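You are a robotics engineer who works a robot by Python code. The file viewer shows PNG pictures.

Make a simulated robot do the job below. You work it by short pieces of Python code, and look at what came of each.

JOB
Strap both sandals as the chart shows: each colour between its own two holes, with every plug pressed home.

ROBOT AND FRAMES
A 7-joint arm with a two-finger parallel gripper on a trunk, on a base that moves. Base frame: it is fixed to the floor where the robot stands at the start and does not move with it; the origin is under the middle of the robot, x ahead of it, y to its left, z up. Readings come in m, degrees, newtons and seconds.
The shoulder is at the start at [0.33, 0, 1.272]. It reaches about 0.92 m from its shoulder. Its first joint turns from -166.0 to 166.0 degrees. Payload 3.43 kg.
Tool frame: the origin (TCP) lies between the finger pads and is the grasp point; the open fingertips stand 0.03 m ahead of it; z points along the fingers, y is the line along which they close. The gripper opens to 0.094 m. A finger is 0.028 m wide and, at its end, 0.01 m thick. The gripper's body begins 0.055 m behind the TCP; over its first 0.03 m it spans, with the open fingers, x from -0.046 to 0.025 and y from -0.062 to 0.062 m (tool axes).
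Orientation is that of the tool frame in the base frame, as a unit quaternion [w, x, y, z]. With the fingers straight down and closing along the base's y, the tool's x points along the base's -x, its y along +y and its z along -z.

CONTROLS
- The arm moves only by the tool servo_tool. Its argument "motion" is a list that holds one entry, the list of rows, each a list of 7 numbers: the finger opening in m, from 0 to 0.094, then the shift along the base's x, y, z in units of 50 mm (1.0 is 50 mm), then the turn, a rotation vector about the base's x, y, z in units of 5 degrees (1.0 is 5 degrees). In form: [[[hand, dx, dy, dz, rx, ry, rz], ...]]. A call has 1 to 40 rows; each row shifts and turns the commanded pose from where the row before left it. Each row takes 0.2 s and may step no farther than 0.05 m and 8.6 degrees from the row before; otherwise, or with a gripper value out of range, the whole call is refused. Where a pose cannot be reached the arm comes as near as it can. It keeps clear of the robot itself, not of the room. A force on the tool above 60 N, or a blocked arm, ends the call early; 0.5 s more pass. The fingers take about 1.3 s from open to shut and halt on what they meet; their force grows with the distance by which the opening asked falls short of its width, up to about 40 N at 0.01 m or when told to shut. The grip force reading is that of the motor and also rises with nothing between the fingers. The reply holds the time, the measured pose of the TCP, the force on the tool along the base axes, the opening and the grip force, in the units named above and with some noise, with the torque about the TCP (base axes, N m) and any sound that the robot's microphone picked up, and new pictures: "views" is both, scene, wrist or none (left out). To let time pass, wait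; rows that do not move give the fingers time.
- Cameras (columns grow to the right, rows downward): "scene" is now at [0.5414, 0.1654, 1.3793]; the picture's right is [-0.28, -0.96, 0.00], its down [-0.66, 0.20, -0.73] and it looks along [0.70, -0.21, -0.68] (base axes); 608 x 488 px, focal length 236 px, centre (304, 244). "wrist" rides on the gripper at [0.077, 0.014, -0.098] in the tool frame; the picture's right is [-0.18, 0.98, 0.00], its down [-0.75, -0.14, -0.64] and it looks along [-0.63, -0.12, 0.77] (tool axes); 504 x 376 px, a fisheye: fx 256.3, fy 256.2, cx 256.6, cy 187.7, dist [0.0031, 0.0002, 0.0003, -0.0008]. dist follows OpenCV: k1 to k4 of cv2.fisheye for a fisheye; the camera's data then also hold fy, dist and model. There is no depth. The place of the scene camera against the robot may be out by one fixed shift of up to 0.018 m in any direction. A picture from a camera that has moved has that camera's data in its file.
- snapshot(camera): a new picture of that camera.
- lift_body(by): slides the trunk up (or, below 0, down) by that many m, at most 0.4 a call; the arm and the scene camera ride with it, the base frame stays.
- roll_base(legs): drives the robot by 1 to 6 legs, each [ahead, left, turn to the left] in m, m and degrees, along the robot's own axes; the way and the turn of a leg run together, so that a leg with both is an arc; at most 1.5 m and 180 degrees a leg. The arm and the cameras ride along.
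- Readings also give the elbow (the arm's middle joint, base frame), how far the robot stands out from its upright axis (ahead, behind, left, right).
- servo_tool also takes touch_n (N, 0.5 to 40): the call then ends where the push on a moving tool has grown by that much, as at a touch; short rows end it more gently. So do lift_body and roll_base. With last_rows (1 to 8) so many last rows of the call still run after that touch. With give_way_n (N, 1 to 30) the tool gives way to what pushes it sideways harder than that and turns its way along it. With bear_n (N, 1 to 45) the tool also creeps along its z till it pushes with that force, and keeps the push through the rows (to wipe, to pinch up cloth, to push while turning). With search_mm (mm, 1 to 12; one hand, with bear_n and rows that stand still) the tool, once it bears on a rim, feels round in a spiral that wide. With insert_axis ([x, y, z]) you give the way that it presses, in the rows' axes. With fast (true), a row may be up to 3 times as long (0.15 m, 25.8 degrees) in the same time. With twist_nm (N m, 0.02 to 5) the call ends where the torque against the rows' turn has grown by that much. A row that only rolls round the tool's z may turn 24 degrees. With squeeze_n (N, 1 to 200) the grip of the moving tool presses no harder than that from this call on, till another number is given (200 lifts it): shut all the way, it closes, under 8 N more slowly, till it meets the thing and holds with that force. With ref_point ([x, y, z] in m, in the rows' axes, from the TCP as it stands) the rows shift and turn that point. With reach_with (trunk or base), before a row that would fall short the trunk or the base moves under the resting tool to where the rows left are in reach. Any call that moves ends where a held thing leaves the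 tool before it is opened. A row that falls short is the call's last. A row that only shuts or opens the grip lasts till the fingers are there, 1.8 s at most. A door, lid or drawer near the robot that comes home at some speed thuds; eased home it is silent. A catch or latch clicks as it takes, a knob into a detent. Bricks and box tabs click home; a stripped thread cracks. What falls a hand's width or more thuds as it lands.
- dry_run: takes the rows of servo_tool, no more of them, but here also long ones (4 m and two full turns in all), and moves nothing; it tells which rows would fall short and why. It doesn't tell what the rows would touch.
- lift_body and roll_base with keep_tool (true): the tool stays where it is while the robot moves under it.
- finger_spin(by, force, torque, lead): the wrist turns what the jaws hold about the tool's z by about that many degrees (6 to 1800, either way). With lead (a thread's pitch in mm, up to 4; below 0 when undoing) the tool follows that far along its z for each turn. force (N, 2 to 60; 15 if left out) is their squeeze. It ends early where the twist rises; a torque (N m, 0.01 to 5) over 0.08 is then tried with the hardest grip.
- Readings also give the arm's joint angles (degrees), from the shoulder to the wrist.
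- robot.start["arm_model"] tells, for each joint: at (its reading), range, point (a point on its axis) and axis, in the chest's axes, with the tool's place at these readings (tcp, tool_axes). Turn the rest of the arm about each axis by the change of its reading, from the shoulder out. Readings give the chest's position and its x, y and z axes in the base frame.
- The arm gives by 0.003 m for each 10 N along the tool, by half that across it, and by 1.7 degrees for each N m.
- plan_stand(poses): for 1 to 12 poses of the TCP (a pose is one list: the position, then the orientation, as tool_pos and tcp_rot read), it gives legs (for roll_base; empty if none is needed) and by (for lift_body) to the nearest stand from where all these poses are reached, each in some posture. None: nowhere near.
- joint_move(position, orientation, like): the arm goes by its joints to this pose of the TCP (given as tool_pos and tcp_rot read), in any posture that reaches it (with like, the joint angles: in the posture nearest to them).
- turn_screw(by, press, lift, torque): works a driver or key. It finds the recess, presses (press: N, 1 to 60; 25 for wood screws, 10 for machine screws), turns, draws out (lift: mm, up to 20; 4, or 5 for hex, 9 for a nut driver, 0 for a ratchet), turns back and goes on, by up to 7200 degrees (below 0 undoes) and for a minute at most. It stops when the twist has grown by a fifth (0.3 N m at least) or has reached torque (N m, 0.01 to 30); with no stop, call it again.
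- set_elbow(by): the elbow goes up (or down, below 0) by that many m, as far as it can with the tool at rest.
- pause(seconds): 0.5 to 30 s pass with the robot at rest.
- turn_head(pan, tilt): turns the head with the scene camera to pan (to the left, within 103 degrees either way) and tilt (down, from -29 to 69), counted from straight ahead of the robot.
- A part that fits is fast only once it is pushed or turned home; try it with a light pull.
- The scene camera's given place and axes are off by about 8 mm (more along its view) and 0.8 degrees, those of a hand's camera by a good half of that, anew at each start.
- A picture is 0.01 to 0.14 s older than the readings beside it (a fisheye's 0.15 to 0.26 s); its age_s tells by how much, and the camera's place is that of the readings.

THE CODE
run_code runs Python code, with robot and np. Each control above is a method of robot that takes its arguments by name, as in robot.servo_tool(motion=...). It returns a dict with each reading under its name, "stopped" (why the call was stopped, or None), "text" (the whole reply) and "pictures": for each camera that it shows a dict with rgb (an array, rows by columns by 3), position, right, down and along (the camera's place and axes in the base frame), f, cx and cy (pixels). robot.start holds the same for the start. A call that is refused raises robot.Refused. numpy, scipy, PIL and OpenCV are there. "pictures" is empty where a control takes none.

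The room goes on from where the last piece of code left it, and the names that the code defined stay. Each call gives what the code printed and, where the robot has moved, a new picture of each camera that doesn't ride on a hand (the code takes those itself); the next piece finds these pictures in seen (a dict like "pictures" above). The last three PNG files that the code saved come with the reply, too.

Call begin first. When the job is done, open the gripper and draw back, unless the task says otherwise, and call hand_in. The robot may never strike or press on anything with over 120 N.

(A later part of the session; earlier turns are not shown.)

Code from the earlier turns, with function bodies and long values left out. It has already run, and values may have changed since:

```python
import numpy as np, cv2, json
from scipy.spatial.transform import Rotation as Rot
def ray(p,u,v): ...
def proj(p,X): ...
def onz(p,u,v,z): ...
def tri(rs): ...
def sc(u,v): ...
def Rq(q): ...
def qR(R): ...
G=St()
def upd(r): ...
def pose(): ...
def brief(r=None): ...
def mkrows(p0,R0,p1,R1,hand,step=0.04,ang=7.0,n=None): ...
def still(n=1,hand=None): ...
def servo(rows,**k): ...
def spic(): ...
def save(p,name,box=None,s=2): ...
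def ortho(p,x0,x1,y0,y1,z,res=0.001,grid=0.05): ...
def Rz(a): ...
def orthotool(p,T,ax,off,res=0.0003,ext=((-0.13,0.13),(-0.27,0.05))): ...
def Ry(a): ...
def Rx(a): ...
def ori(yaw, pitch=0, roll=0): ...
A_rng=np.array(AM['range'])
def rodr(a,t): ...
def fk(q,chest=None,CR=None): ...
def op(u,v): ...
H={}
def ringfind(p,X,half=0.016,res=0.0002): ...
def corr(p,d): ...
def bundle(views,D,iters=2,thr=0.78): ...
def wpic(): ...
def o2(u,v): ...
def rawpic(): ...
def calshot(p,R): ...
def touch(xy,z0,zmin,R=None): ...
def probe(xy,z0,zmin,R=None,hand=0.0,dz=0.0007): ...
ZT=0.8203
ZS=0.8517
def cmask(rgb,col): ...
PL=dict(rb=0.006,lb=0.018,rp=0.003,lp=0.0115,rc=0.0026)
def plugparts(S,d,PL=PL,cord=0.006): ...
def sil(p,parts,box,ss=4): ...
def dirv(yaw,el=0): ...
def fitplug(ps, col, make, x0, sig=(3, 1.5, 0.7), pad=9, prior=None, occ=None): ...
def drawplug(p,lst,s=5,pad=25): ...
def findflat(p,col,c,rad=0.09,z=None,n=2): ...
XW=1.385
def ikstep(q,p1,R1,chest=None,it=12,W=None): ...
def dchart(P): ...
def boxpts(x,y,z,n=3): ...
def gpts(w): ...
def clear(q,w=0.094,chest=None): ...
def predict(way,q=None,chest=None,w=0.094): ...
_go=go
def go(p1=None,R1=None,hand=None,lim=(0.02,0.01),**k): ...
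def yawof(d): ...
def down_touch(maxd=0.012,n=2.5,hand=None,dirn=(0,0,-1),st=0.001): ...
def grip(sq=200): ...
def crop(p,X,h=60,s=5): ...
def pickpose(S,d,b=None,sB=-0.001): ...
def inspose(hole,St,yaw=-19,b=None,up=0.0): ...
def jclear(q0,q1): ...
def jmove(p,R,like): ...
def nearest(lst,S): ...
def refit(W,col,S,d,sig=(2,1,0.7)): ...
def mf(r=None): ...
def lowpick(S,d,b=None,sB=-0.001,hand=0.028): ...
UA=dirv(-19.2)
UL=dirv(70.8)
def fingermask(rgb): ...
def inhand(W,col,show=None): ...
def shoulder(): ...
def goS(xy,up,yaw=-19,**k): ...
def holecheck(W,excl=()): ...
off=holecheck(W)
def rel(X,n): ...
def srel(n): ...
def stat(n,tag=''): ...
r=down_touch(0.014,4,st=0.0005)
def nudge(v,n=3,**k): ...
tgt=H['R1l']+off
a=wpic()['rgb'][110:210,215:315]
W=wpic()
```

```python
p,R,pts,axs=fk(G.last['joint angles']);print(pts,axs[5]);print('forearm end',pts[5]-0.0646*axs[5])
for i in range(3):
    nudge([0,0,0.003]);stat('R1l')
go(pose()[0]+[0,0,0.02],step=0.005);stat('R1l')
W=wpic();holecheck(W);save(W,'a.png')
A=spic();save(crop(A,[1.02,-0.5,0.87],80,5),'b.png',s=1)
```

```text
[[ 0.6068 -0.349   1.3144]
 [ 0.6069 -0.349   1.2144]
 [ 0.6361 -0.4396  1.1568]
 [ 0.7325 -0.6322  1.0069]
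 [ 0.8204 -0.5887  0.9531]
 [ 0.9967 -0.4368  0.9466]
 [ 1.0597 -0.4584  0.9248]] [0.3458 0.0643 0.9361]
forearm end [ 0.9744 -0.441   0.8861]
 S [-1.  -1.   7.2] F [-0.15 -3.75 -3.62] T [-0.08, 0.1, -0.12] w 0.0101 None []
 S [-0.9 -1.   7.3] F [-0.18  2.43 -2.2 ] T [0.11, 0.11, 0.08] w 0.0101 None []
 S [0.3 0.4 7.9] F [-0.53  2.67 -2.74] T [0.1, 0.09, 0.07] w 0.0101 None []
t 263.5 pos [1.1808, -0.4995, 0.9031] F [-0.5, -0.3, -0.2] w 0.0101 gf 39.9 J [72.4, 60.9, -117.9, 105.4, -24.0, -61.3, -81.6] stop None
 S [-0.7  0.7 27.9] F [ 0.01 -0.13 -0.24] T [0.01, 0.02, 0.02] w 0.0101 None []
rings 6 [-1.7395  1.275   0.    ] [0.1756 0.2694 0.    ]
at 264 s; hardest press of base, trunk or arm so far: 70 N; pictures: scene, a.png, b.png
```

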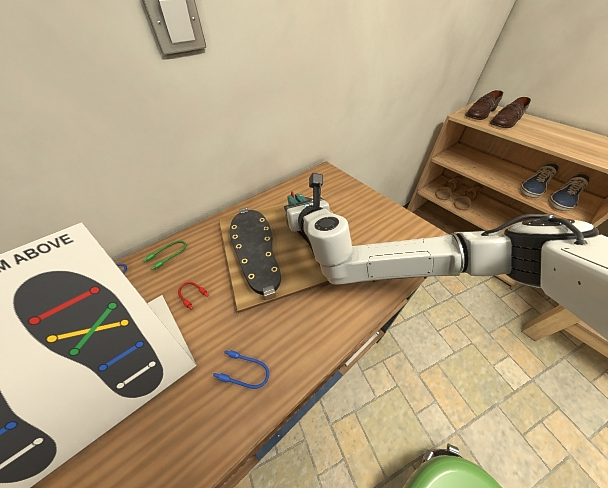

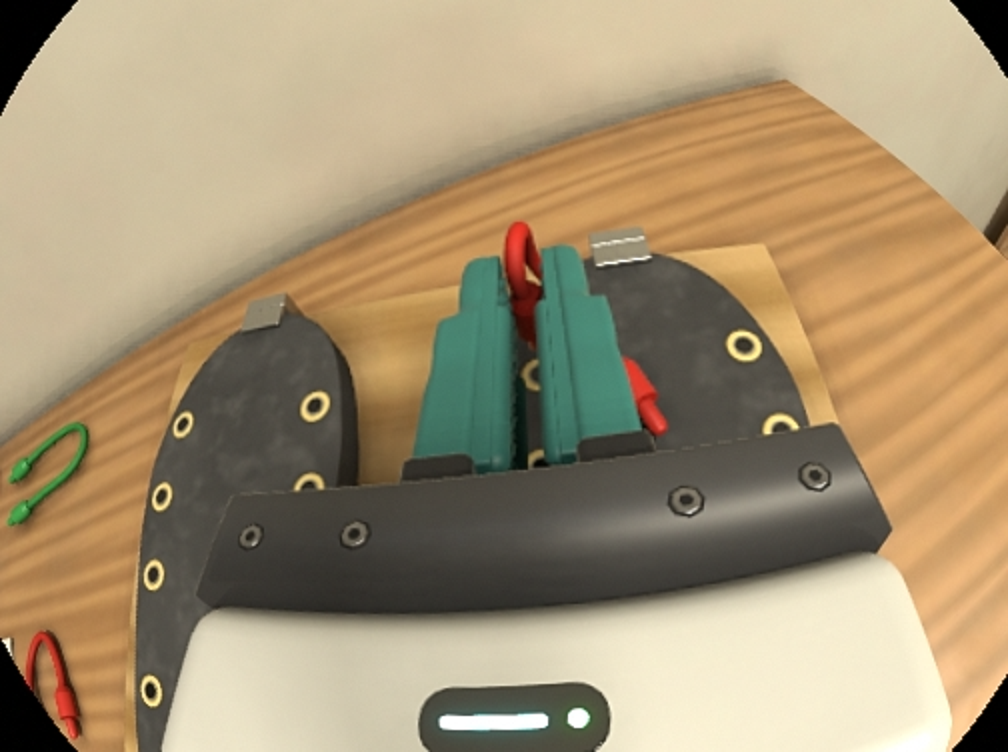

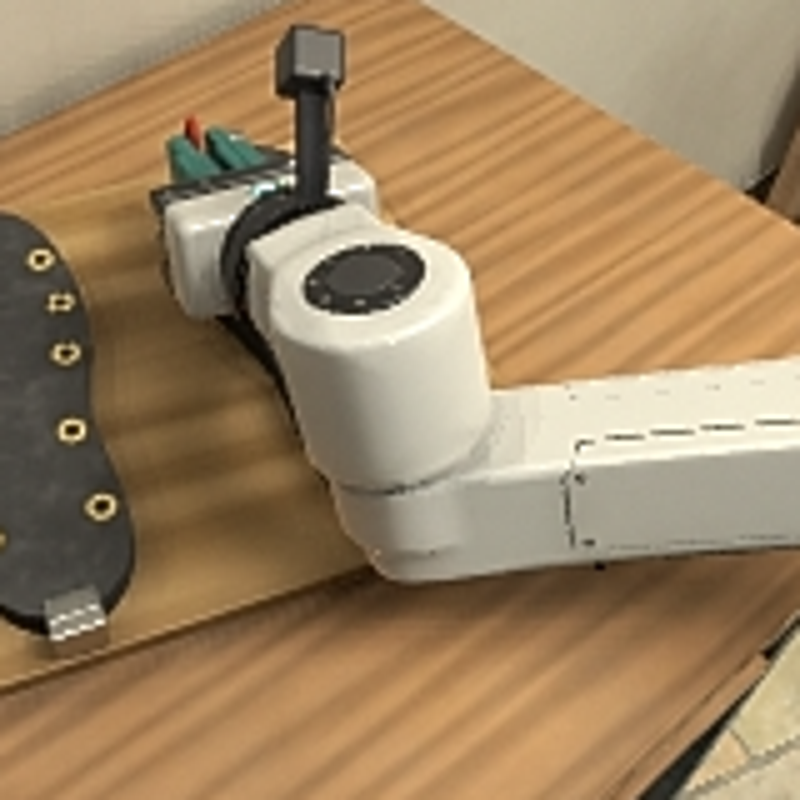

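```python
BO=(H['L5l']+H['R5r'])/2*[1,1,0]
def dsand(P):
    a=(P-BO)@UA;l=(P-BO)@UL
    v=np.stack([np.maximum(0,np.maximum(-0.07-a,a-0.24)),np.maximum(0,abs(l)-0.14),np.maximum(0,P[:,2]-0.857)],1)
    return np.linalg.norm(v,axis=1)
def armsph(q,chest=None):
    p,R,pts,axs=fk(q,chest);E=pts[5]-0.0646*axs[5];sph=[]
    for a,b,ra,rb in((pts[1],pts[3],0.07,0.07),(pts[3],pts[4],0.07,0.055),(pts[4],E,0.05,0.047),(E,pts[5]+0.01*axs[5],0.047,0.05),(pts[5],p-0.115*R[:,2],0.05,0.04)):
        for t in np.linspace(0,1,7): sph.append(np.r_[a+(b-a)*t,ra+(rb-ra)*t])
    return np.array(sph),p,R
def clear(q,w=0.094,chest=None):
    sph,p,R=armsph(q,chest);P,r=sph[:,:3],sph[:,3]
    dt=np.where(P[:,0]>0.85,P[:,2]-ZT,np.hypot(0.85-P[:,0],np.maximum(0,P[:,2]-ZT)))
    dt=np.minimum(dt,dsand(P))-r;dt[-4:]+=0.01
    g=gpts(w)@R.T+p
    return dict(aw=(XW-P[:,0]-r).min(),ac=(dchart(P)-r).min(),at=dt.min(),gw=XW-g[:,0].max(),gc=dchart(g).min())
print(clear([72.2, 59.9, -118.9, 103.1, -25.1, -60.1, -80.7]))
def postures(Pt,Rt,chest,seeds=None):
    out=[]
    for q1 in(20,70,120):
      for q2,q3 in((30,-100),(70,-140),(110,-130),(90,-80)):
        for q5,q6,q7 in((0,-60,-60),(-120,50,40),(120,50,140),(80,-60,-140),(-80,-60,0)):
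            q,e=ikstep([q1,q2,q3,100,q5,q6,q7],Pt,Rt.as_matrix(),chest,it=25)
            if e<5e-4:
                c=clear(q,0.02,chest);mg=np.minimum(q-A_rng[:,0],A_rng[:,1]-q).min()
                out.append((round(float(c['at']),3),round(float(c['ac']),3),round(float(mg)),q.round(0)))
    return out
for cy in(-0.6,-0.35,-0.1):
  for cz in(1.2,1.35):
    for n in('R1r','L1l'):
        Pi,Ri=inspose(H[n],G.St);o=postures(Pi,Ri,np.array([0.6,cy,cz]));o=[x for x in o if x[2]>=4];o.sort(key=lambda x:-x[0])
        print(cy,cz,n,len(o),o[0] if o else None,next((x for x in o if x[3][5]<0),None))
```

```text
{'aw': np.float64(0.267062281792438), 'ac': np.float64(0.25595923531364134), 'at': np.float64(-0.011307507863139658), 'gw': np.float64(0.15456969580123014), 'gc': np.float64(0.2808073530025684)}
-0.6 1.2 R1r 35 (0.026, 0.324, 8, array([ 58.,  34., -87., 116., 156.,  76.,  59.])) (0.008, 0.324, 6, array([  32.,   86., -141.,  111.,   -0.,  -92.,  -42.]))
-0.6 1.2 L1l 37 (0.026, 0.084, 19, array([ -2.,  42., -51.,  80., 145.,  81.,  69.])) (-0.005, 0.083, 13, array([  -4.,   83., -134.,   78.,   24.,  -86.,  -44.]))
-0.6 1.35 R1r 44 (0.026, 0.327, 22, array([ 57.,  30., -97.,  96., 142.,  63.,  78.])) (0.007, 0.324, 6, array([  33.,   63., -141.,   85.,  -15.,  -82.,  -43.]))
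-0.6 1.35 L1l 38 (0.026, 0.089, 15, array([-11.,  47., -65.,  46., 149.,  69.,  98.])) (-0.003, 0.083, 14, array([ -14.,   61., -133.,   43.,   17.,  -71.,  -43.]))
-0.35 1.2 R1r 35 (0.007, 0.324, 5, array([  64.,   88., -142.,  102.,  -23.,  -60.,  -43.])) (0.007, 0.324, 5, array([  64.,   88., -142.,  102.,  -23.,  -60.,  -43.]))
-0.35 1.2 L1l 37 (0.021, 0.082, 6, array([ 44.,  33., -66., 101., 158.,  65.,  53.])) (-0.004, 0.083, 8, array([  30.,   86., -139.,   97.,    2.,  -78.,  -44.]))
-0.35 1.35 R1r 52 (0.026, 0.321, 7, array([  78.,   12.,  -57.,   79., -157.,   15.,  -14.])) (0.013, 0.323, 5, array([  63.,   66., -142.,   76.,  -39.,  -53.,  -38.]))
-0.35 1.35 L1l 42 (0.026, 0.086, 19, array([ 41.,  35., -79.,  79., 145.,  55.,  79.])) (-0.001, 0.082, 7, array([  26.,   66., -140.,   70.,   -9.,  -70.,  -39.]))
-0.1 1.2 R1r 56 (0.026, 0.322, 19, array([  84.,   71.,  -98.,   66., -145.,    6.,   42.])) (0.026, 0.32, 6, array([  72.,   89., -141.,   61.,  -69.,  -25.,    6.]))
-0.1 1.2 L1l 35 (0.002, 0.082, 4, array([  55.,   90., -143.,   86.,  -19.,  -51.,  -36.])) (0.002, 0.082, 4, array([  55.,   90., -143.,   86.,  -19.,  -51.,  -36.]))
-0.1 1.35 R1r 54 (0.026, 0.321, 25, array([  66.,   62., -112.,   27., -130.,  -21.,   38.])) (0.026, 0.321, 25, array([  66.,   62., -112.,   27., -130.,  -21.,   38.]))
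-0.1 1.35 L1l 53 (0.026, 0.086, 8, array([ 64.,  46., -87.,  70., 156.,  29.,  79.])) (0.008, 0.081, 9, array([  52.,   66., -138.,   57.,  -37.,  -42.,  -30.]))
at 264 s; hardest press of base, trunk or arm so far: 70 N; pictures: none, as the robot has not moved
```

```python
def showclear(): print({k:round(float(v),3) for k,v in clear(G.last['joint angles'],G.last['gripper_width']).items()},G.last['joint angles'],'elbow',G.last['elbow'])
go(pose()[0]+[0,0,0.012],step=0.005,lim=(0.0,0.01))
showclear()
r=upd(robot.set_elbow(by=0.16));brief();showclear()
W=wpic();holecheck(W)
Pi,Ri=inspose(H['R1l'],G.St,up=0.005);print(predict([(Pi,Ri)]))
```

```text
t 264.6 pos [1.1803, -0.5, 0.9165] F [0.2, 0.2, 0.2] w 0.0101 gf 40.6 J [72.4, 61.8, -117.3, 107.0, -22.6, -62.3, -82.5] stop None
{'aw': 0.268, 'ac': 0.259, 'at': 0.015, 'gw': 0.169, 'gc': 0.278} [72.4, 61.8, -117.3, 107.0, -22.6, -62.3, -82.5] elbow [0.737, -0.6413, 1.0239]
t 266.3 pos [1.1801, -0.5002, 0.9166] F [-0.2, 0.0, -0.3] w 0.0101 gf 39.8 J [58.1, 88.2, -138.3, 108.3, -15.8, -69.4, -48.0] stop None
{'aw': 0.268, 'ac': 0.254, 'at': 0.03, 'gw': 0.169, 'gc': 0.279} [58.1, 88.2, -138.3, 108.3, -15.8, -69.4, -48.0] elbow [0.8247, -0.6478, 1.1752]
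rings 5 [-0.1411  0.5557  0.    ] [0.0701 0.0836 0.    ]
(array([  57.,   85., -140.,  104.,  -18.,  -68.,  -47.]), np.float64(0.0), {'aw': 0.266, 'ac': 0.249, 'at': -0.001, 'gw': 0.154, 'gc': 0.281})
at 266 s; hardest press of base, trunk or arm so far: 70 N; pictures: scene
```

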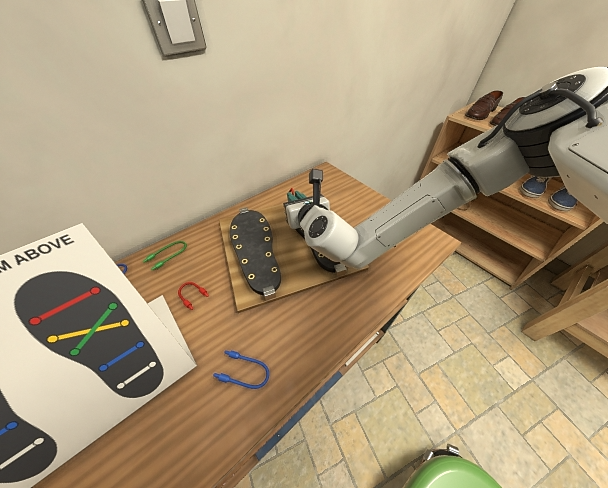

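```python
def armok(lim=0.010):
    c=clear(G.last['joint angles'],G.last['gripper_width'])
    if min(c['at'],c['aw'],c['ac'])<lim: raise RuntimeError('arm clearance %s'%c)
def setpin(n,depth_up=0.005,b=None,yaw=-19,fmax=14,off=None,verbose=True):
    # from about 16 mm: centre by vision, then go down in small steps
    Pi,Ri=inspose(H[n],G.St,yaw=yaw,b=b,up=0.02);go(Pi,Ri,step=0.008,quiet=True,lim=(0.012,0.01))
    Pi,Ri=inspose(H[n],G.St,yaw=yaw,b=b,up=0.0155);go(Pi,Ri,step=0.003,quiet=True,lim=(0.012,0.01),fix=1)
    servo(still(2));W=wpic();o=holecheck(W,USED) if off is None else off
    p,R=pose();dw=R.apply(G.dt);tgt=H[n]+o
    for i in range(30):
        armok();S=shoulder();up=S[2]-ZS;F=mf()
        if up<depth_up or F[2]>fmax: break
        dw=pose()[1].apply(G.dt);tip=S+dw*min(0.010,max(up,0))
        e=tgt-tip;e[2]=0
        if up>0.0095:
            v=e*0.6;dz=-0.0015 if np.linalg.norm(e)<0.0016 else -0.0004
        else:
            v=np.clip(F*0.00012,-0.0008,0.0008)*[1,1,0];dz=-0.0012
        r=nudge(v+[0,0,dz],n=2)
        if verbose: stat(n)
        if r['stopped']: print('STOP',r['stopped']);nudge([0,0,0.003]);return False
    stat(n,'set');return shoulder()[2]-ZS<0.0085
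USED=set()
print(setpin('R1l',0.006,b=23));showclear()
```

```text
rings 7 [0.4845 0.5027 0.    ] [0.1959 0.3919 0.    ]
 S [ 1.8 -0.5 13.1] F [0.01 0.14 0.19] T [-0.02, -0.01, -0.03] w 0.0101 None []
 S [ 1.1  1.  11.1] F [-0.45  0.41  1.11] T [0.05, 0.01, -0.04] w 0.0101 None []
 S [1.1 0.8 9.9] F [0.68 1.07 2.52] T [0.06, -0.05, 0.05] w 0.0101 None []
 S [0.3 0.6 9.4] F [0.25 0.88 3.17] T [0.02, -0.07, 0.0] w 0.0101 None []
Traceback (most recent call last):
  File "code43", line 25, in <module>
    print(setpin('R1l',0.006,b=23));showclear()
          ~~~~~~^^^^^^^^^^^^^^^^^^
  File "code43", line 12, in setpin
    armok();S=shoulder();up=S[2]-ZS;F=mf()
    ~~~~~^^
  File "code43", line 4, in armok
    if min(c['at'],c['aw'],c['ac'])<lim: raise RuntimeError('arm clearance %s'%c)
                                         ^^^^^^^^^^^^^^^^^^^^^^^^^^^^^^^^^^^^^^^^
RuntimeError: arm clearance {'aw': np.float64(0.2620183676268773), 'ac': np.float64(0.2556281171810866), 'at': np.float64(0.009989112919876073), 'gw': np.float64(0.16505893102896585), 'gc': np.float64(0.28224690250438833)}
at 274 s; hardest press of base, trunk or arm so far: 70 N; pictures: scene
```

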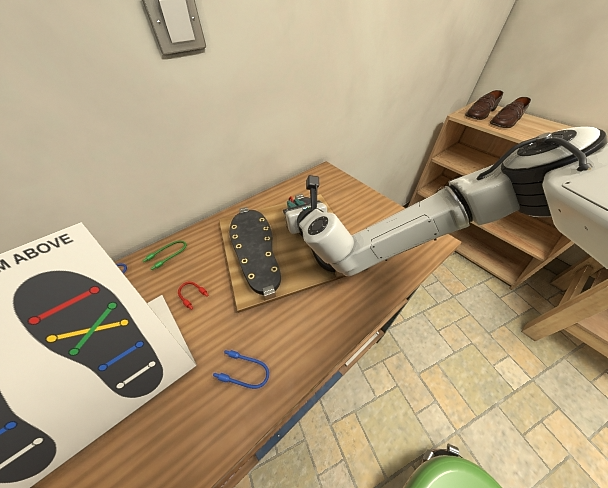

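```python
for i in range(6):
    armok(0.003);F=mf()
    if shoulder()[2]-ZS<0.0065: break
    r=nudge(np.clip(F*0.00012,-0.0008,0.0008)*[1,1,0]+[0,0,-0.0012],n=2);stat('R1l')
    if r['stopped']: break
showclear()
servo(still(4,0.02));stat('R1l')
W=wpic();save(W['rgb'][90:230,200:360],'a.png',s=6)
```

```text
S [2.4 1.2 8. ] F [-0.1   0.92  3.01] T [0.0, -0.1, 0.02] w 0.0101 None []
 S [2.5 1.2 7.8] F [0.25 1.08 4.16] T [0.06, -0.06, 0.0] w 0.0101 None []
 S [2.5 1.2 7.8] F [-1.62  0.1   4.46] T [-0.06, -0.07, -0.02] w 0.0101 None []
 S [ 0.9 -0.3  7.5] F [-0.54  0.88  7.14] T [-0.01, -0.14, -0.01] w 0.0101 None []
 S [ 1.  -0.3  7.4] F [-0.11  0.95  7.92] T [-0.01, -0.17, 0.07] w 0.0101 None []
 S [ 0.1 -0.   5.3] F [-0.55  1.    9.8 ] T [-0.06, -0.23, 0.01] w 0.0101 None []
{'aw': 0.263, 'ac': 0.255, 'at': 0.003, 'gw': 0.166, 'gc': 0.283} [63.3, 77.2, -130.9, 104.2, -17.0, -64.0, -61.4] elbow [0.7904, -0.6562, 1.1038]
 S [ 0.9 -0.7  5.6] F [0.09 0.21 0.12] T [0.01, 0.01, -0.05] w 0.0201 None []
at 281 s; hardest press of base, trunk or arm so far: 70 N; pictures: scene, a.png
```

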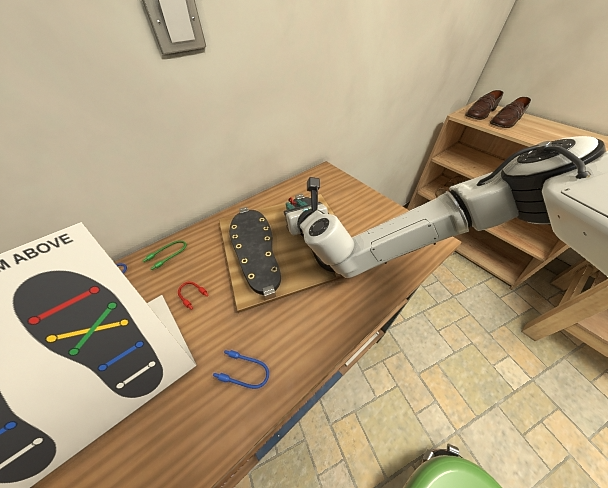

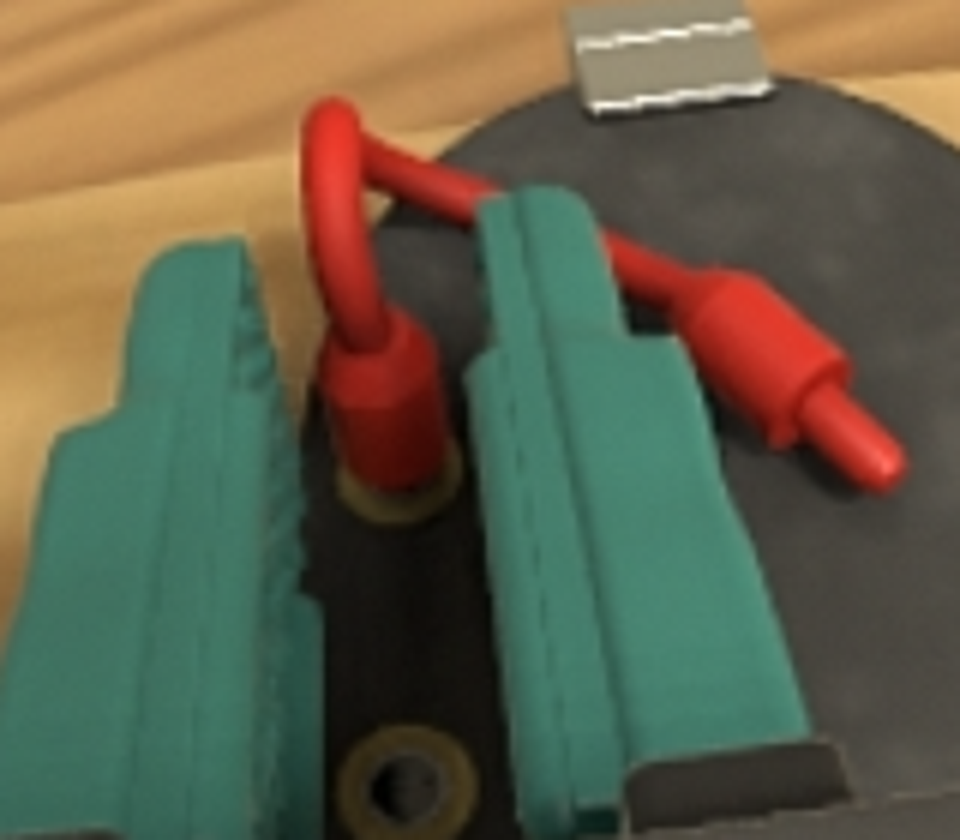

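```python
DN=np.array([0,0,-1.])
def plugheight(W,n,col,up0=0.005,show=None,off=None):
    o=holecheck(W,USED|{n}) if off is None else off
    mk=lambda x:(np.r_[(H[n]+o)[:2],ZS+up0+x[0]*1e-3],DN,dict(PL,lp=max(0.0031,min(0.012,up0+x[0]*1e-3))))
    x,e=fitplug([W],col,mk,[0.],sig=(1.5,0.7),occ=[fingermask(W['rgb'])]);print('height mm %.1f e %.3f'%(up0*1000+x[0],e))
    if show: save(drawplug(W,[mk(x)],s=8,pad=25),show,s=1)
    return up0+x[0]*1e-3
h=plugheight(W,'R1l','red',show='a.png')
def regrip(n,h,b=45,yaw=-19,hand=0.022,sB=-0.002,hB=0.001):
    d=np.array([-np.cos(np.radians(b)),0,np.sin(np.radians(b))]);hv=np.array([-np.sin(np.radians(b)),0,-np.cos(np.radians(b))])
    St=np.array([-0.014,-0.0012,0.03])-sB*d-hB*hv
    Pi,Ri=inspose(H[n],St,yaw=yaw,b=b,up=h)
    return Pi,Ri,St,d
Pi,Ri,St,d=regrip('R1l',0.0055)
go(Pi+[0,0,0.003],Ri,hand=0.022,step=0.005,ang=4,lim=(0.0,0.01));go(Pi,Ri,fix=2);showclear()
G.St,G.dt=St,d;stat('R1l')
W=wpic();h=plugheight(W,'R1l','red',show='b.png')
```

```text
rings 9 [ 0.1688 -0.1076  0.    ] [0.2474 0.4741 0.    ]
height mm 4.8 e 0.063
!! go: err 0.0058 0.36 None
t 283.2 pos [1.196, -0.5023, 0.888] F [-0.6, -0.4, 0.4] w 0.0224 gf 0.1 J [58.7, 89.1, -126.9, 108.0, 20.5, -55.5, -73.5] stop None
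t 284.6 pos [1.1946, -0.5046, 0.8905] F [0.4, -0.3, 0.3] w 0.0224 gf 0.1 J [59.1, 89.2, -127.1, 108.3, 20.2, -55.0, -73.8] stop None
{'aw': 0.229, 'ac': 0.272, 'at': 0.084, 'gw': 0.155, 'gc': 0.289} [59.1, 89.2, -127.1, 108.3, 20.2, -55.0, -73.8] elbow [0.8237, -0.6499, 1.1857]
 S [-0.3 -0.2  5.5] F [-0.6  -0.09  0.04] T [-0.03, 0.0, 0.0] w 0.0224 None []
rings 8 [-0.5817  1.35    0.    ] [0.0749 0.2363 0.    ]
height mm 16.0 e 0.156
at 285 s; hardest press of base, trunk or arm so far: 70 N; pictures: scene, a.png, b.png
```

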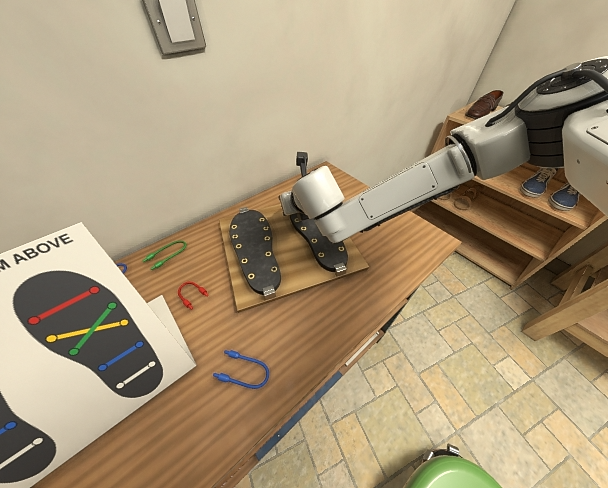

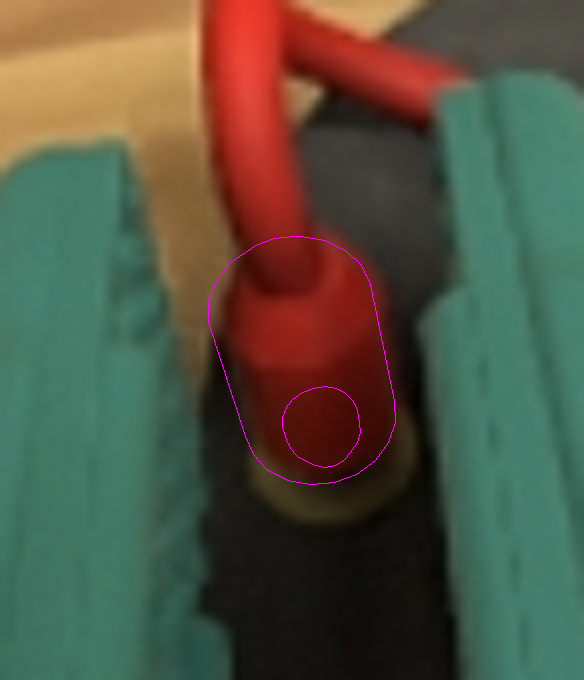

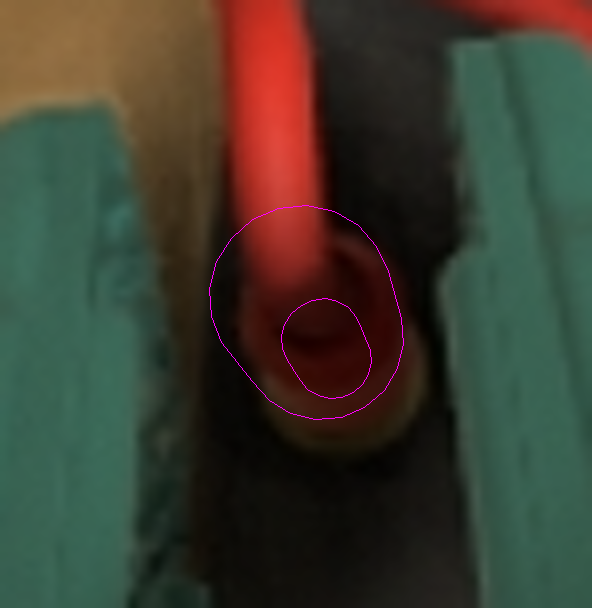

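```python
def sounds(r): 
    return {k:v for k,v in r.items() if 'sound' in k or 'heard' in k or 'micro' in k}
def stat(n,tag=''):
    r=G.last;print(tag,'S',srel(n).round(1),'F',mf(),'w',r['gripper_width'],(r['stopped'] or '')[:70],sounds(r) or '',[l for l in r['text'].split('\n') if 'click' in l] or '')
grip();stat('R1l')
for i in range(18):
    armok();F=mf()
    if F[2]>28: break
    r=nudge(np.clip(F*0.00008,-0.0006,0.0006)*[1,1,0]+[0,0,-0.001],n=2);stat('R1l')
    if r['stopped']: break
```

```text
S [-0.4 -0.2  6. ] F [-0.13  0.89  1.65] w 0.0103   
 S [-0.5 -0.1  6.1] F [1.09 0.3  3.14] w 0.0103   
 S [-0.5 -0.1  6.1] F [-0.5   0.48  5.8 ] w 0.0103   
 S [-0.5 -0.1  6. ] F [-1.41  0.52  8.1 ] w 0.0103   
 S [-0.3 -0.1  5.9] F [-1.82  0.77  9.87] w 0.0103   
 S [-0.4 -0.1  5.8] F [-3.74 -0.41 10.18] w 0.0103   
 S [-0.4  0.   5.4] F [-0.92 -0.22 10.97] w 0.0103   
 S [-2.3  1.5  3.7] F [-1.1   0.05  9.73] w 0.0103   
 S [-1.4 -0.3  1.8] F [-1.53  0.49  9.25] w 0.0103  {'heard': 'snap'} 
 S [-1.4 -0.3  1.6] F [-1.89  0.91  8.8 ] w 0.0103   
 S [-1.2 -0.7  0.3] F [-1.92  0.38 10.97] w 0.0103   
 S [-1.2 -0.7  0.2] F [-0.26  0.16 11.06] w 0.0103   
 S [-1.2 -0.7  0.3] F [ 1.18  0.87 12.54] w 0.0103   
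 S [-1.2 -0.8  0.2] F [-0.87  1.75 15.65] w 0.0103   
 S [-1.3 -0.7  0.2] F [ 0.38  1.05 16.09] w 0.0103   
 S [-1.3 -0.8  0.1] F [-2.94  0.64 19.28] w 0.0103   
 S [-2.2  0.7  0.1] F [-0.74  0.42 20.62] w 0.0103   
 S [-2.2  0.7  0.1] F [-1.73  0.13 23.1 ] w 0.0103   
 S [-2.2  0.6  0. ] F [-0.76  0.76 24.47] w 0.0103
at 299 s; hardest press of base, trunk or arm so far: 70 N; pictures: scene
```

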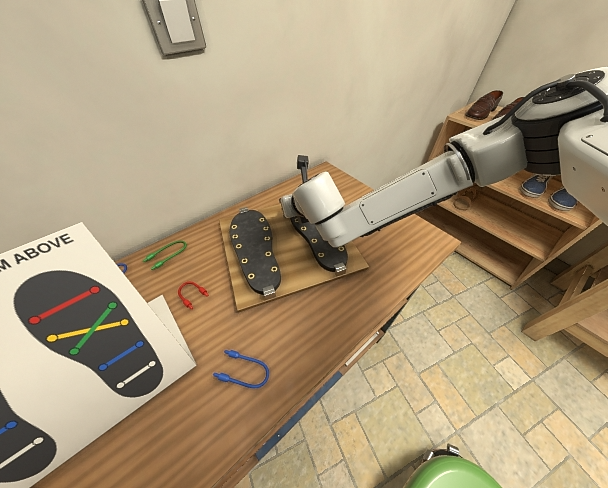

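```python
def unload():
    for i in range(4):
        F=mf()
        if np.linalg.norm(F)<4: break
        nudge(np.clip(F*0.00028,-0.006,0.006),n=3)
def release(hand=0.022,back=0.03,upv=0.02):
    unload();servo(still(4,hand));p,R=pose()
    go(p-back*R.apply([0,0,1])+[0,0,upv],hand=hand,step=0.01,quiet=True,lim=(0.005,0.01))
release();USED.add('R1l')
W=wpic();holecheck(W,USED);save(W['rgb'][40:240,160:420],'a.png',s=4)
def findz(W,col,c,z,rad=0.07,n=1): return findflat(W,col,c,rad=rad,z=z,n=n)
fp=findz(W,'red',H['R1l']-0.04*UL,ZS+0.006,n=2)
save(drawplug(W,fp),'b.png',s=1)
```

```text
rings 8 [0.3256 1.0318 0.    ] [0.1194 0.274  0.    ]
red [ 1.1898 -0.5448  0.8577] yaw -166.9 sc 0.80 e 0.035
red [ 1.2076 -0.5067  0.8577] yaw 168.4 sc 0.60 e 0.285
at 305 s; hardest press of base, trunk or arm so far: 70 N; pictures: scene, a.png, b.png
```

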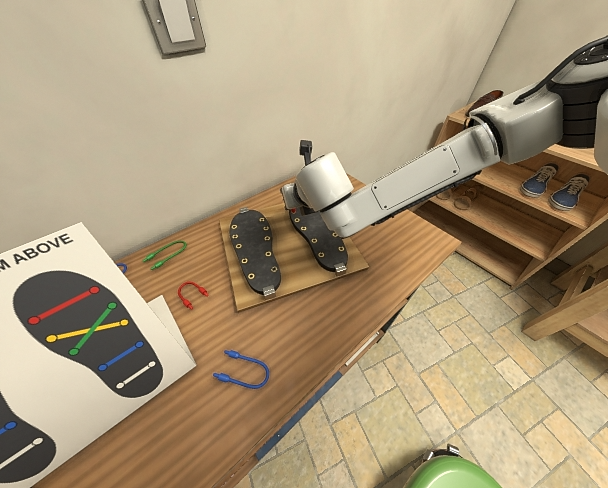

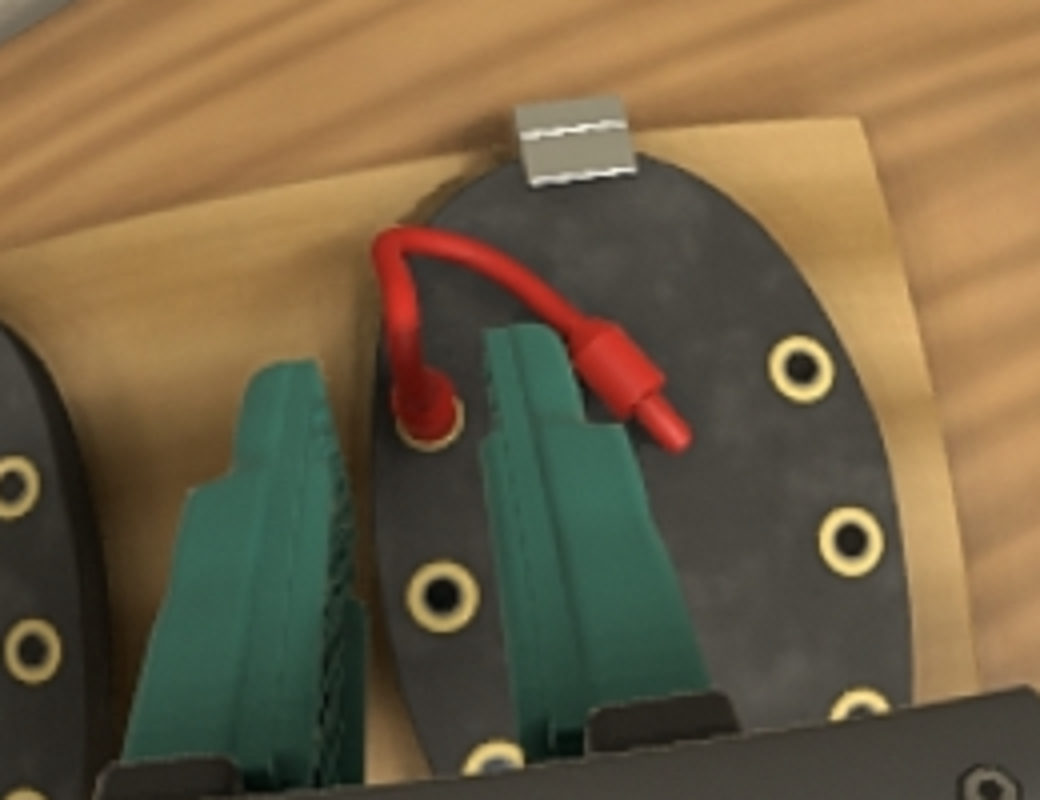

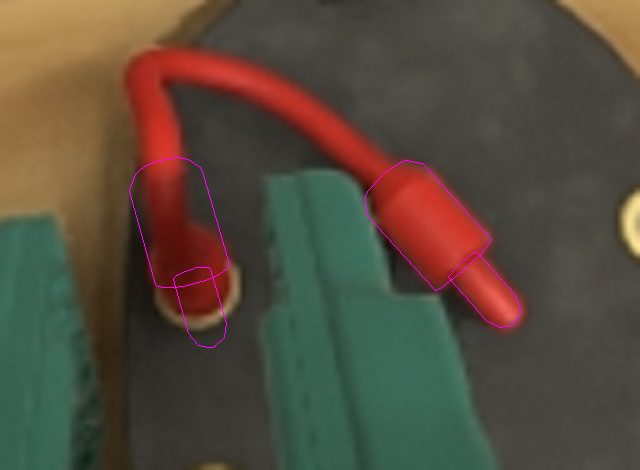

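```python
SAX={}
for s in 'LR':
    m1=(H[s+'1l']+H[s+'1r'])/2;m2=(H[s+'2l']+H[s+'2r'])/2;m5=(H[s+'5l']+H[s+'5r'])/2
    SAX[s]=[(m5-0.02*UA,0.04),((H[s+'4l']+H[s+'4r'])/2,0.042),((H[s+'3l']+H[s+'3r'])/2,0.05),(m2,0.054),(m1+0.01*UA,0.052),(m5+0.0*UA,0.04),((H[s+'4l']+H[s+'4r']+H[s+'5l']+H[s+'5r'])/4,0.04),((H[s+'4l']+H[s+'4r']+H[s+'3l']+H[s+'3r'])/4,0.045)]
def dsand(P):
    a=(P-BO)@UA;l=(P-BO)@UL
    d=np.linalg.norm(np.stack([np.maximum(0,np.maximum(-0.07-a,a-0.24)),np.maximum(0,abs(l)-0.155),np.maximum(0,P[:,2]-0.834)],1),axis=1)
    for s in 'LR':
        for c,r in SAX[s]:
            d=np.minimum(d,np.hypot(np.maximum(0,np.linalg.norm((P-c)[:,:2],axis=1)-r),np.maximum(0,P[:,2]-0.857)))
    return d
def fit3d(Ws,col,S,d,zs=None,show=None):
    y0=yawof(d);e0=np.degrees(np.arcsin(d[2]))
    mk=lambda x:(S+x[:3]*1e-3,dirv(y0+3*x[3],e0+3*x[4]))
    x,e=fitplug(Ws,col,mk,np.zeros(5),sig=(2,1,0.7),occ=[fingermask(W['rgb']) for W in Ws],prior=lambda x:0.02*x)
    S2,d2=mk(x);print(col,'S',S2,'yaw %.1f el %.1f e %.3f'%(yawof(d2),np.degrees(np.arcsin(d2[2])),e),'z-ZS %.1f'%((S2[2]-ZS)*1000))
    if show:
        ims=[drawplug(W,[(S2,d2)],s=6,pad=25) for W in Ws];h=max(i.shape[0] for i in ims)
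        save(np.hstack([np.pad(i,((0,h-i.shape[0]),(0,0),(0,0))) for i in ims]),show,s=1)
    return S2,d2
def wfix(W=None):
    # wrist picture whose pose is shifted so that the free eyelets land on their known places
    W=W or wpic();o=holecheck(W,USED);W=dict(W);W['position']=W['position']-o;W['off']=o;return W
W1_=wfix(W)
S,d=fp[0]
r=upd(robot.roll_base(legs=[[0.10,-0.05,0]],keep_tool=True));brief();showclear()
go([1.185,-0.545,0.92],ori(-170,-10),hand=0.06)
W2_=wfix()
S,d=fit3d([W1_,W2_],'red',S,d,show='a.png')
for b in(19,24,28):
    P,R=pickpose(S,d,b,0.0025);print(b,predict([(P,R)],w=0.022))
```

```text
rings 8 [0.3256 1.0318 0.    ] [0.1194 0.274  0.    ]
t 307.8 pos [1.169, -0.4941, 0.9245] F [-0.4, -0.4, -0.3] w 0.0219 gf 0.1 J [65.6, 91.5, -129.3, 134.7, 14.0, -73.6, -66.4] stop None
{'aw': 0.251, 'ac': 0.271, 'at': 0.12, 'gw': 0.178, 'gc': 0.277} [65.6, 91.5, -129.3, 134.7, 14.0, -73.6, -66.4] elbow [0.8847, -0.7282, 1.1988]
t 309.8 pos [1.1861, -0.5457, 0.9204] F [0.3, 0.8, 0.0] w 0.0605 gf 0.0 J [62.6, 106.8, -120.8, 119.0, 82.1, -48.0, -133.1] stop None
rings 11 [-0.461  1.649  0.   ] [0.1013 0.1145 0.    ]
red S [ 1.1897 -0.5456  0.858 ] yaw -166.8 el 2.7 e 0.029 z-ZS 6.3
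19 (array([  41.,   99., -123.,   86.,  112.,  -78., -159.]), np.float64(0.0), {'aw': 0.045, 'ac': 0.295, 'at': 0.104, 'gw': 0.028, 'gc': 0.357})
24 (array([  38.,   97., -123.,   80.,  115.,  -84., -161.]), np.float64(0.0), {'aw': 0.028, 'ac': 0.295, 'at': 0.1, 'gw': 0.019, 'gc': 0.357})
28 (array([  35.,   96., -124.,   75.,  117.,  -89., -163.]), np.float64(0.0), {'aw': 0.015, 'ac': 0.294, 'at': 0.097, 'gw': 0.014, 'gc': 0.357})
at 310 s; hardest press of base, trunk or arm so far: 70 N; pictures: scene, a.png
```

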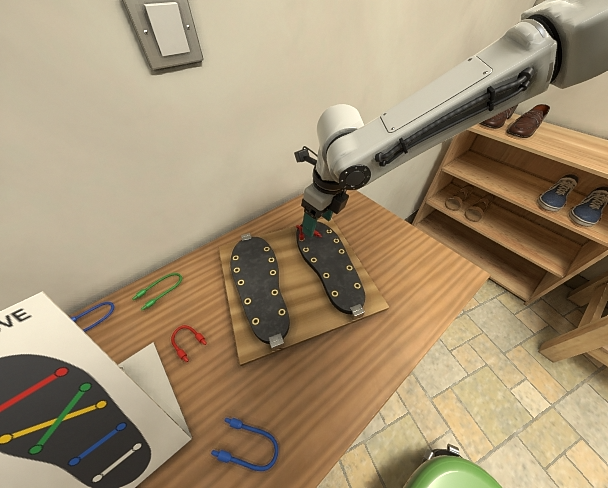

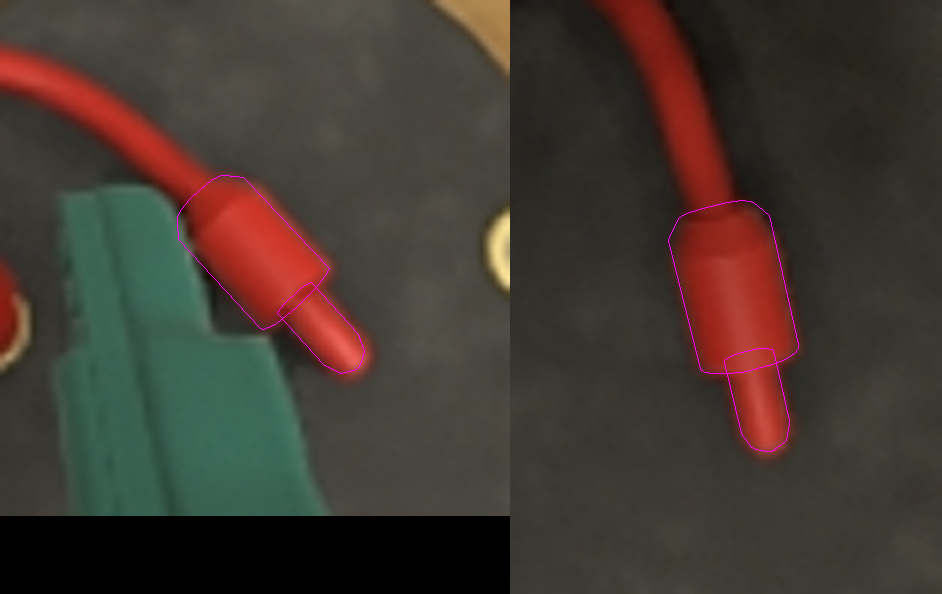

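```python
YO=-0.0013
def lowpick(S,d,b,sB,hand=0.022,surf=True):
    P,R=pickpose(S,d,b,sB);P=P-YO*R.apply([0,1,0])
    _go(P+[0,0,0.003],R,hand=hand,fix=2,step=0.004,quiet=True)
    for i in range(8):
        e=P-pose()[0];F=mf()
        if F[2]>1.8 or e[2]>0.0015: break
        r=nudge(np.r_[e[:2]*0.6,-0.001],n=3)
        if r['stopped']: raise RuntimeError(r['stopped'])
    p,Rm=pose();print('touch: err mm',(p-P)*1000,'along %.1f'%((p-P)@d*1000),mf())
    grip();p2,R2=pose();print('grip w',G.last['gripper_width'],'along %.1f'%((p2-P)@d*1000),mf())
    St=R2.inv().apply(S-p2);St[1]=YO;dt=R2.inv().apply(d);dt[1]=0;dt/=np.linalg.norm(dt)
    G.St,G.dt=St,dt;G.b=np.degrees(np.arcsin(dt[2]));print('St',St*1000,'b %.1f'%G.b)
d=dirv(yawof(d));S[2]=ZS+0.006
P,R=pickpose(S,d,22,0.002)
go(P+[0,0,0.035],R,hand=0.022,step=0.01,ang=4)
go(P+[0,0,0.012],R,hand=0.022,step=0.006,fix=1)
W=wfix();save(drawplug(W,[(S,d)],pad=60),'a.png',s=1);showclear()
```

```text
t 312.0 pos [1.2104, -0.5418, 0.9197] F [0.0, -0.4, -0.3] w 0.0223 gf 0.1 J [42.1, 102.0, -120.4, 87.3, 114.3, -81.5, -157.8] stop None
t 314.1 pos [1.209, -0.5409, 0.8961] F [0.4, -0.3, 0.4] w 0.0223 gf 0.0 J [43.4, 97.1, -118.5, 86.9, 109.1, -82.1, -156.9] stop None
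rings 5 [ 0.4947 -0.6137  0.    ] [0.4204 0.411  0.    ]
{'aw': 0.046, 'ac': 0.295, 'at': 0.116, 'gw': 0.029, 'gc': 0.36} [43.4, 97.1, -118.5, 86.9, 109.1, -82.1, -156.9] elbow [0.9948, -0.63, 1.2423]
at 314 s; hardest press of base, trunk or arm so far: 70 N; pictures: scene, a.png
```

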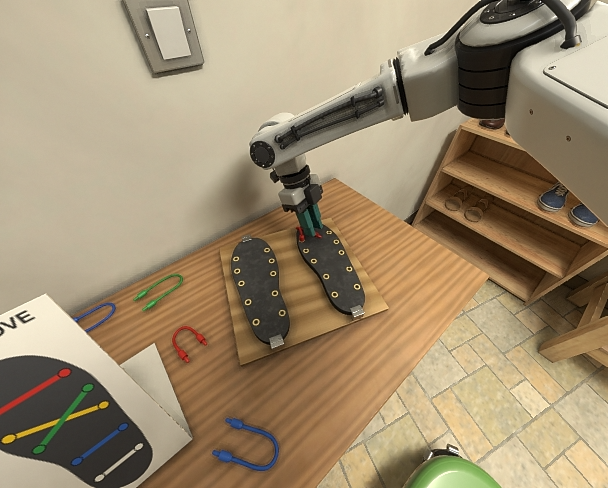

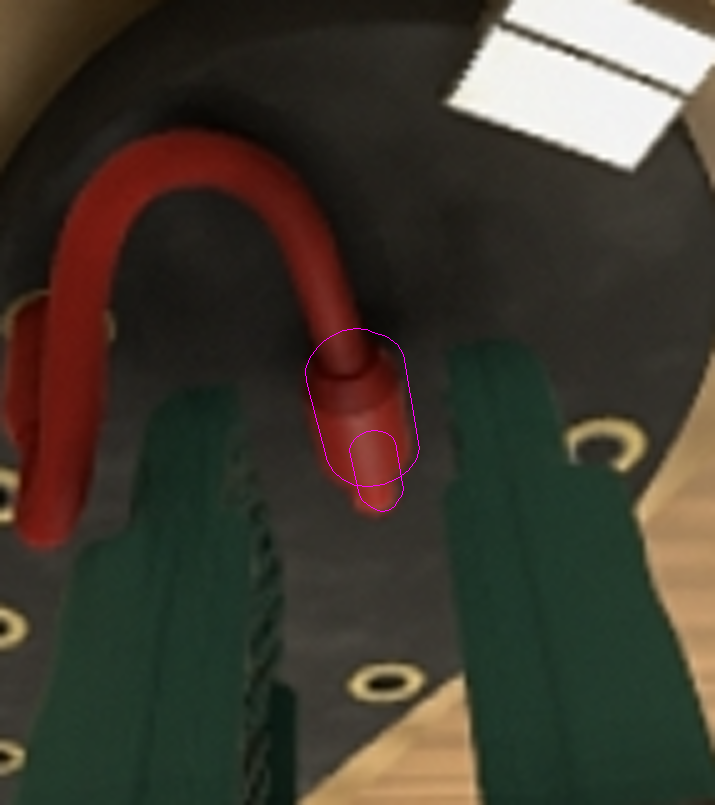

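```python
Wr=wpic();S2,d2=refit(Wr,'red',S,d,sig=(1.5,0.7))
lat=np.cross([0,0,1],d);Sg=S+lat*((S2-S)@lat)+d*0.5*((S2-S)@d)
lowpick(Sg,d,22,0.002)
def spath(way,hand=None,step=0.008,ang=5,lim=(0.012,0.008),dry=False,settle=2):
    # way: list of (shoulder position, orientation); the held plug's shoulder runs on straight lines
    hand=G.hand if hand is None else hand
    p0,R0=pose();S0=shoulder();pts=[]
    for S1,R1 in way:
        rv=(R1*R0.inv()).as_rotvec();n=max(1,int(np.ceil(max(np.linalg.norm(S1-S0)/step,np.degrees(np.linalg.norm(rv))/ang))))
        for t in np.linspace(0,1,n+1)[1:]:
            R=Rot.from_rotvec(rv*t)*R0;pts.append((S0+(S1-S0)*t-R.apply(G.St),R))
        S0,R0=np.array(S1),R1
    q,e,m=predict(pts,w=G.last['gripper_width'])
    if dry: return q,e,m
    if min(m['aw'],m['ac'],m['at'])<lim[0] or min(m['gw'],m['gc'])<lim[1]: raise RuntimeError('clearance %s %s'%(m,q))
    rows=[];pp,RR=pose()
    for p,R in pts: rows+=mkrows(pp,RR,p,R,hand,n=1);pp,RR=p,R
    while rows:
        t=robot.dry_run(motion=[rows[:40]])['text']
        if 'every row' not in t: raise RuntimeError(t)
        r=servo(rows[:38]+still(settle if len(rows)<=38 else 0,hand));rows=rows[38:]
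        if r['stopped']: raise RuntimeError(r['stopped'])
def Rins(yaw=-19,b=None): return ori(yaw-180,-(90-(G.b if b is None else b)))
def above(n,up): return np.r_[H[n][:2],ZS+up]
spath([(shoulder()+[0,0,0.025],pose()[1])])
way=[((H['R1l']+H['R1r'])/2*[1,1,0]-0.02*UA+[0,0,ZS+0.035],ori(-199,-30)),(above('R1r',0.025),Rins())]
print(spath(way,dry=True));print(spath(way+[(above('R1r',0.006),Rins())],dry=True))
```

```text
refit [ 0.5299  0.4743 -0.1586] e 0.154
touch: err mm [-0.3132 -0.0253  1.34  ] along 0.3 [-1.35  0.11  3.82]
grip w 0.0105 along 0.4 [-0.04  1.58  3.67]
St [-9.9353 -1.3    33.6465] b 21.9
(array([  81.,   78., -139.,  123.,  -28.,  -69.,  -64.]), np.float64(0.0), {'aw': 0.059, 'ac': 0.297, 'at': 0.03, 'gw': 0.036, 'gc': 0.324})
(array([  81.,   77., -140.,  120.,  -30.,  -68.,  -63.]), np.float64(0.0001), {'aw': 0.059, 'ac': 0.297, 'at': 0.016, 'gw': 0.036, 'gc': 0.324})
at 322 s; hardest press of base, trunk or arm so far: 70 N; pictures: scene
```

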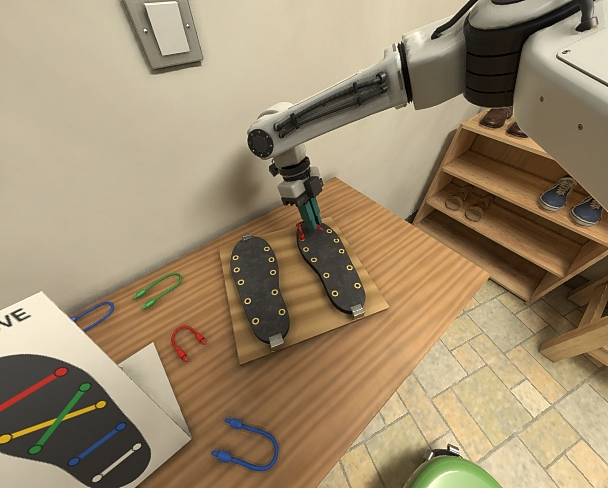

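```python
hv=np.array([-G.dt[2],0,G.dt[0]]);G.St=G.St+hv*0.0009
for yw in(-19,-10,0):
    way=[((H['R1l']+H['R1r'])/2*[1,1,0]-0.02*UA+[0,0,ZS+0.035],ori(-190,-30)),(above('R1r',0.025),Rins(yw))]
    print(yw,spath(way+[(above('R1r',0.006),Rins(yw))],dry=True))
way=[((H['R1l']+H['R1r'])/2*[1,1,0]-0.02*UA+[0,0,ZS+0.035],ori(-190,-30)),(above('R1r',0.025),Rins(-8))]
spath(way);showclear();stat('R1r')
W=wpic();save(W['rgb'][40:240,130:390],'a.png',s=4)
```

```text
-19 (array([  86.,   70., -136.,  120.,  -30.,  -65.,  -72.]), np.float64(0.0001), {'aw': 0.061, 'ac': 0.297, 'at': 0.009, 'gw': 0.037, 'gc': 0.335})
-10 (array([  94.,   67., -133.,  118.,  -33.,  -48.,  -79.]), np.float64(0.0001), {'aw': 0.061, 'ac': 0.297, 'at': 0.019, 'gw': 0.037, 'gc': 0.335})
0 (array([ 101.,   64., -130.,  116.,  -31.,  -30.,  -90.]), np.float64(0.0001), {'aw': 0.061, 'ac': 0.297, 'at': 0.029, 'gw': 0.037, 'gc': 0.335})
{'aw': 0.296, 'ac': 0.373, 'at': 0.038, 'gw': 0.195, 'gc': 0.371} [95.5, 68.1, -132.0, 121.0, -31.1, -46.4, -82.7] elbow [0.7018, -0.7349, 1.0527]
 S [ 0.3  1.1 24.7] F [-0.16  0.66 -0.27] w 0.0105
at 327 s; hardest press of base, trunk or arm so far: 70 N; pictures: scene, a.png
```

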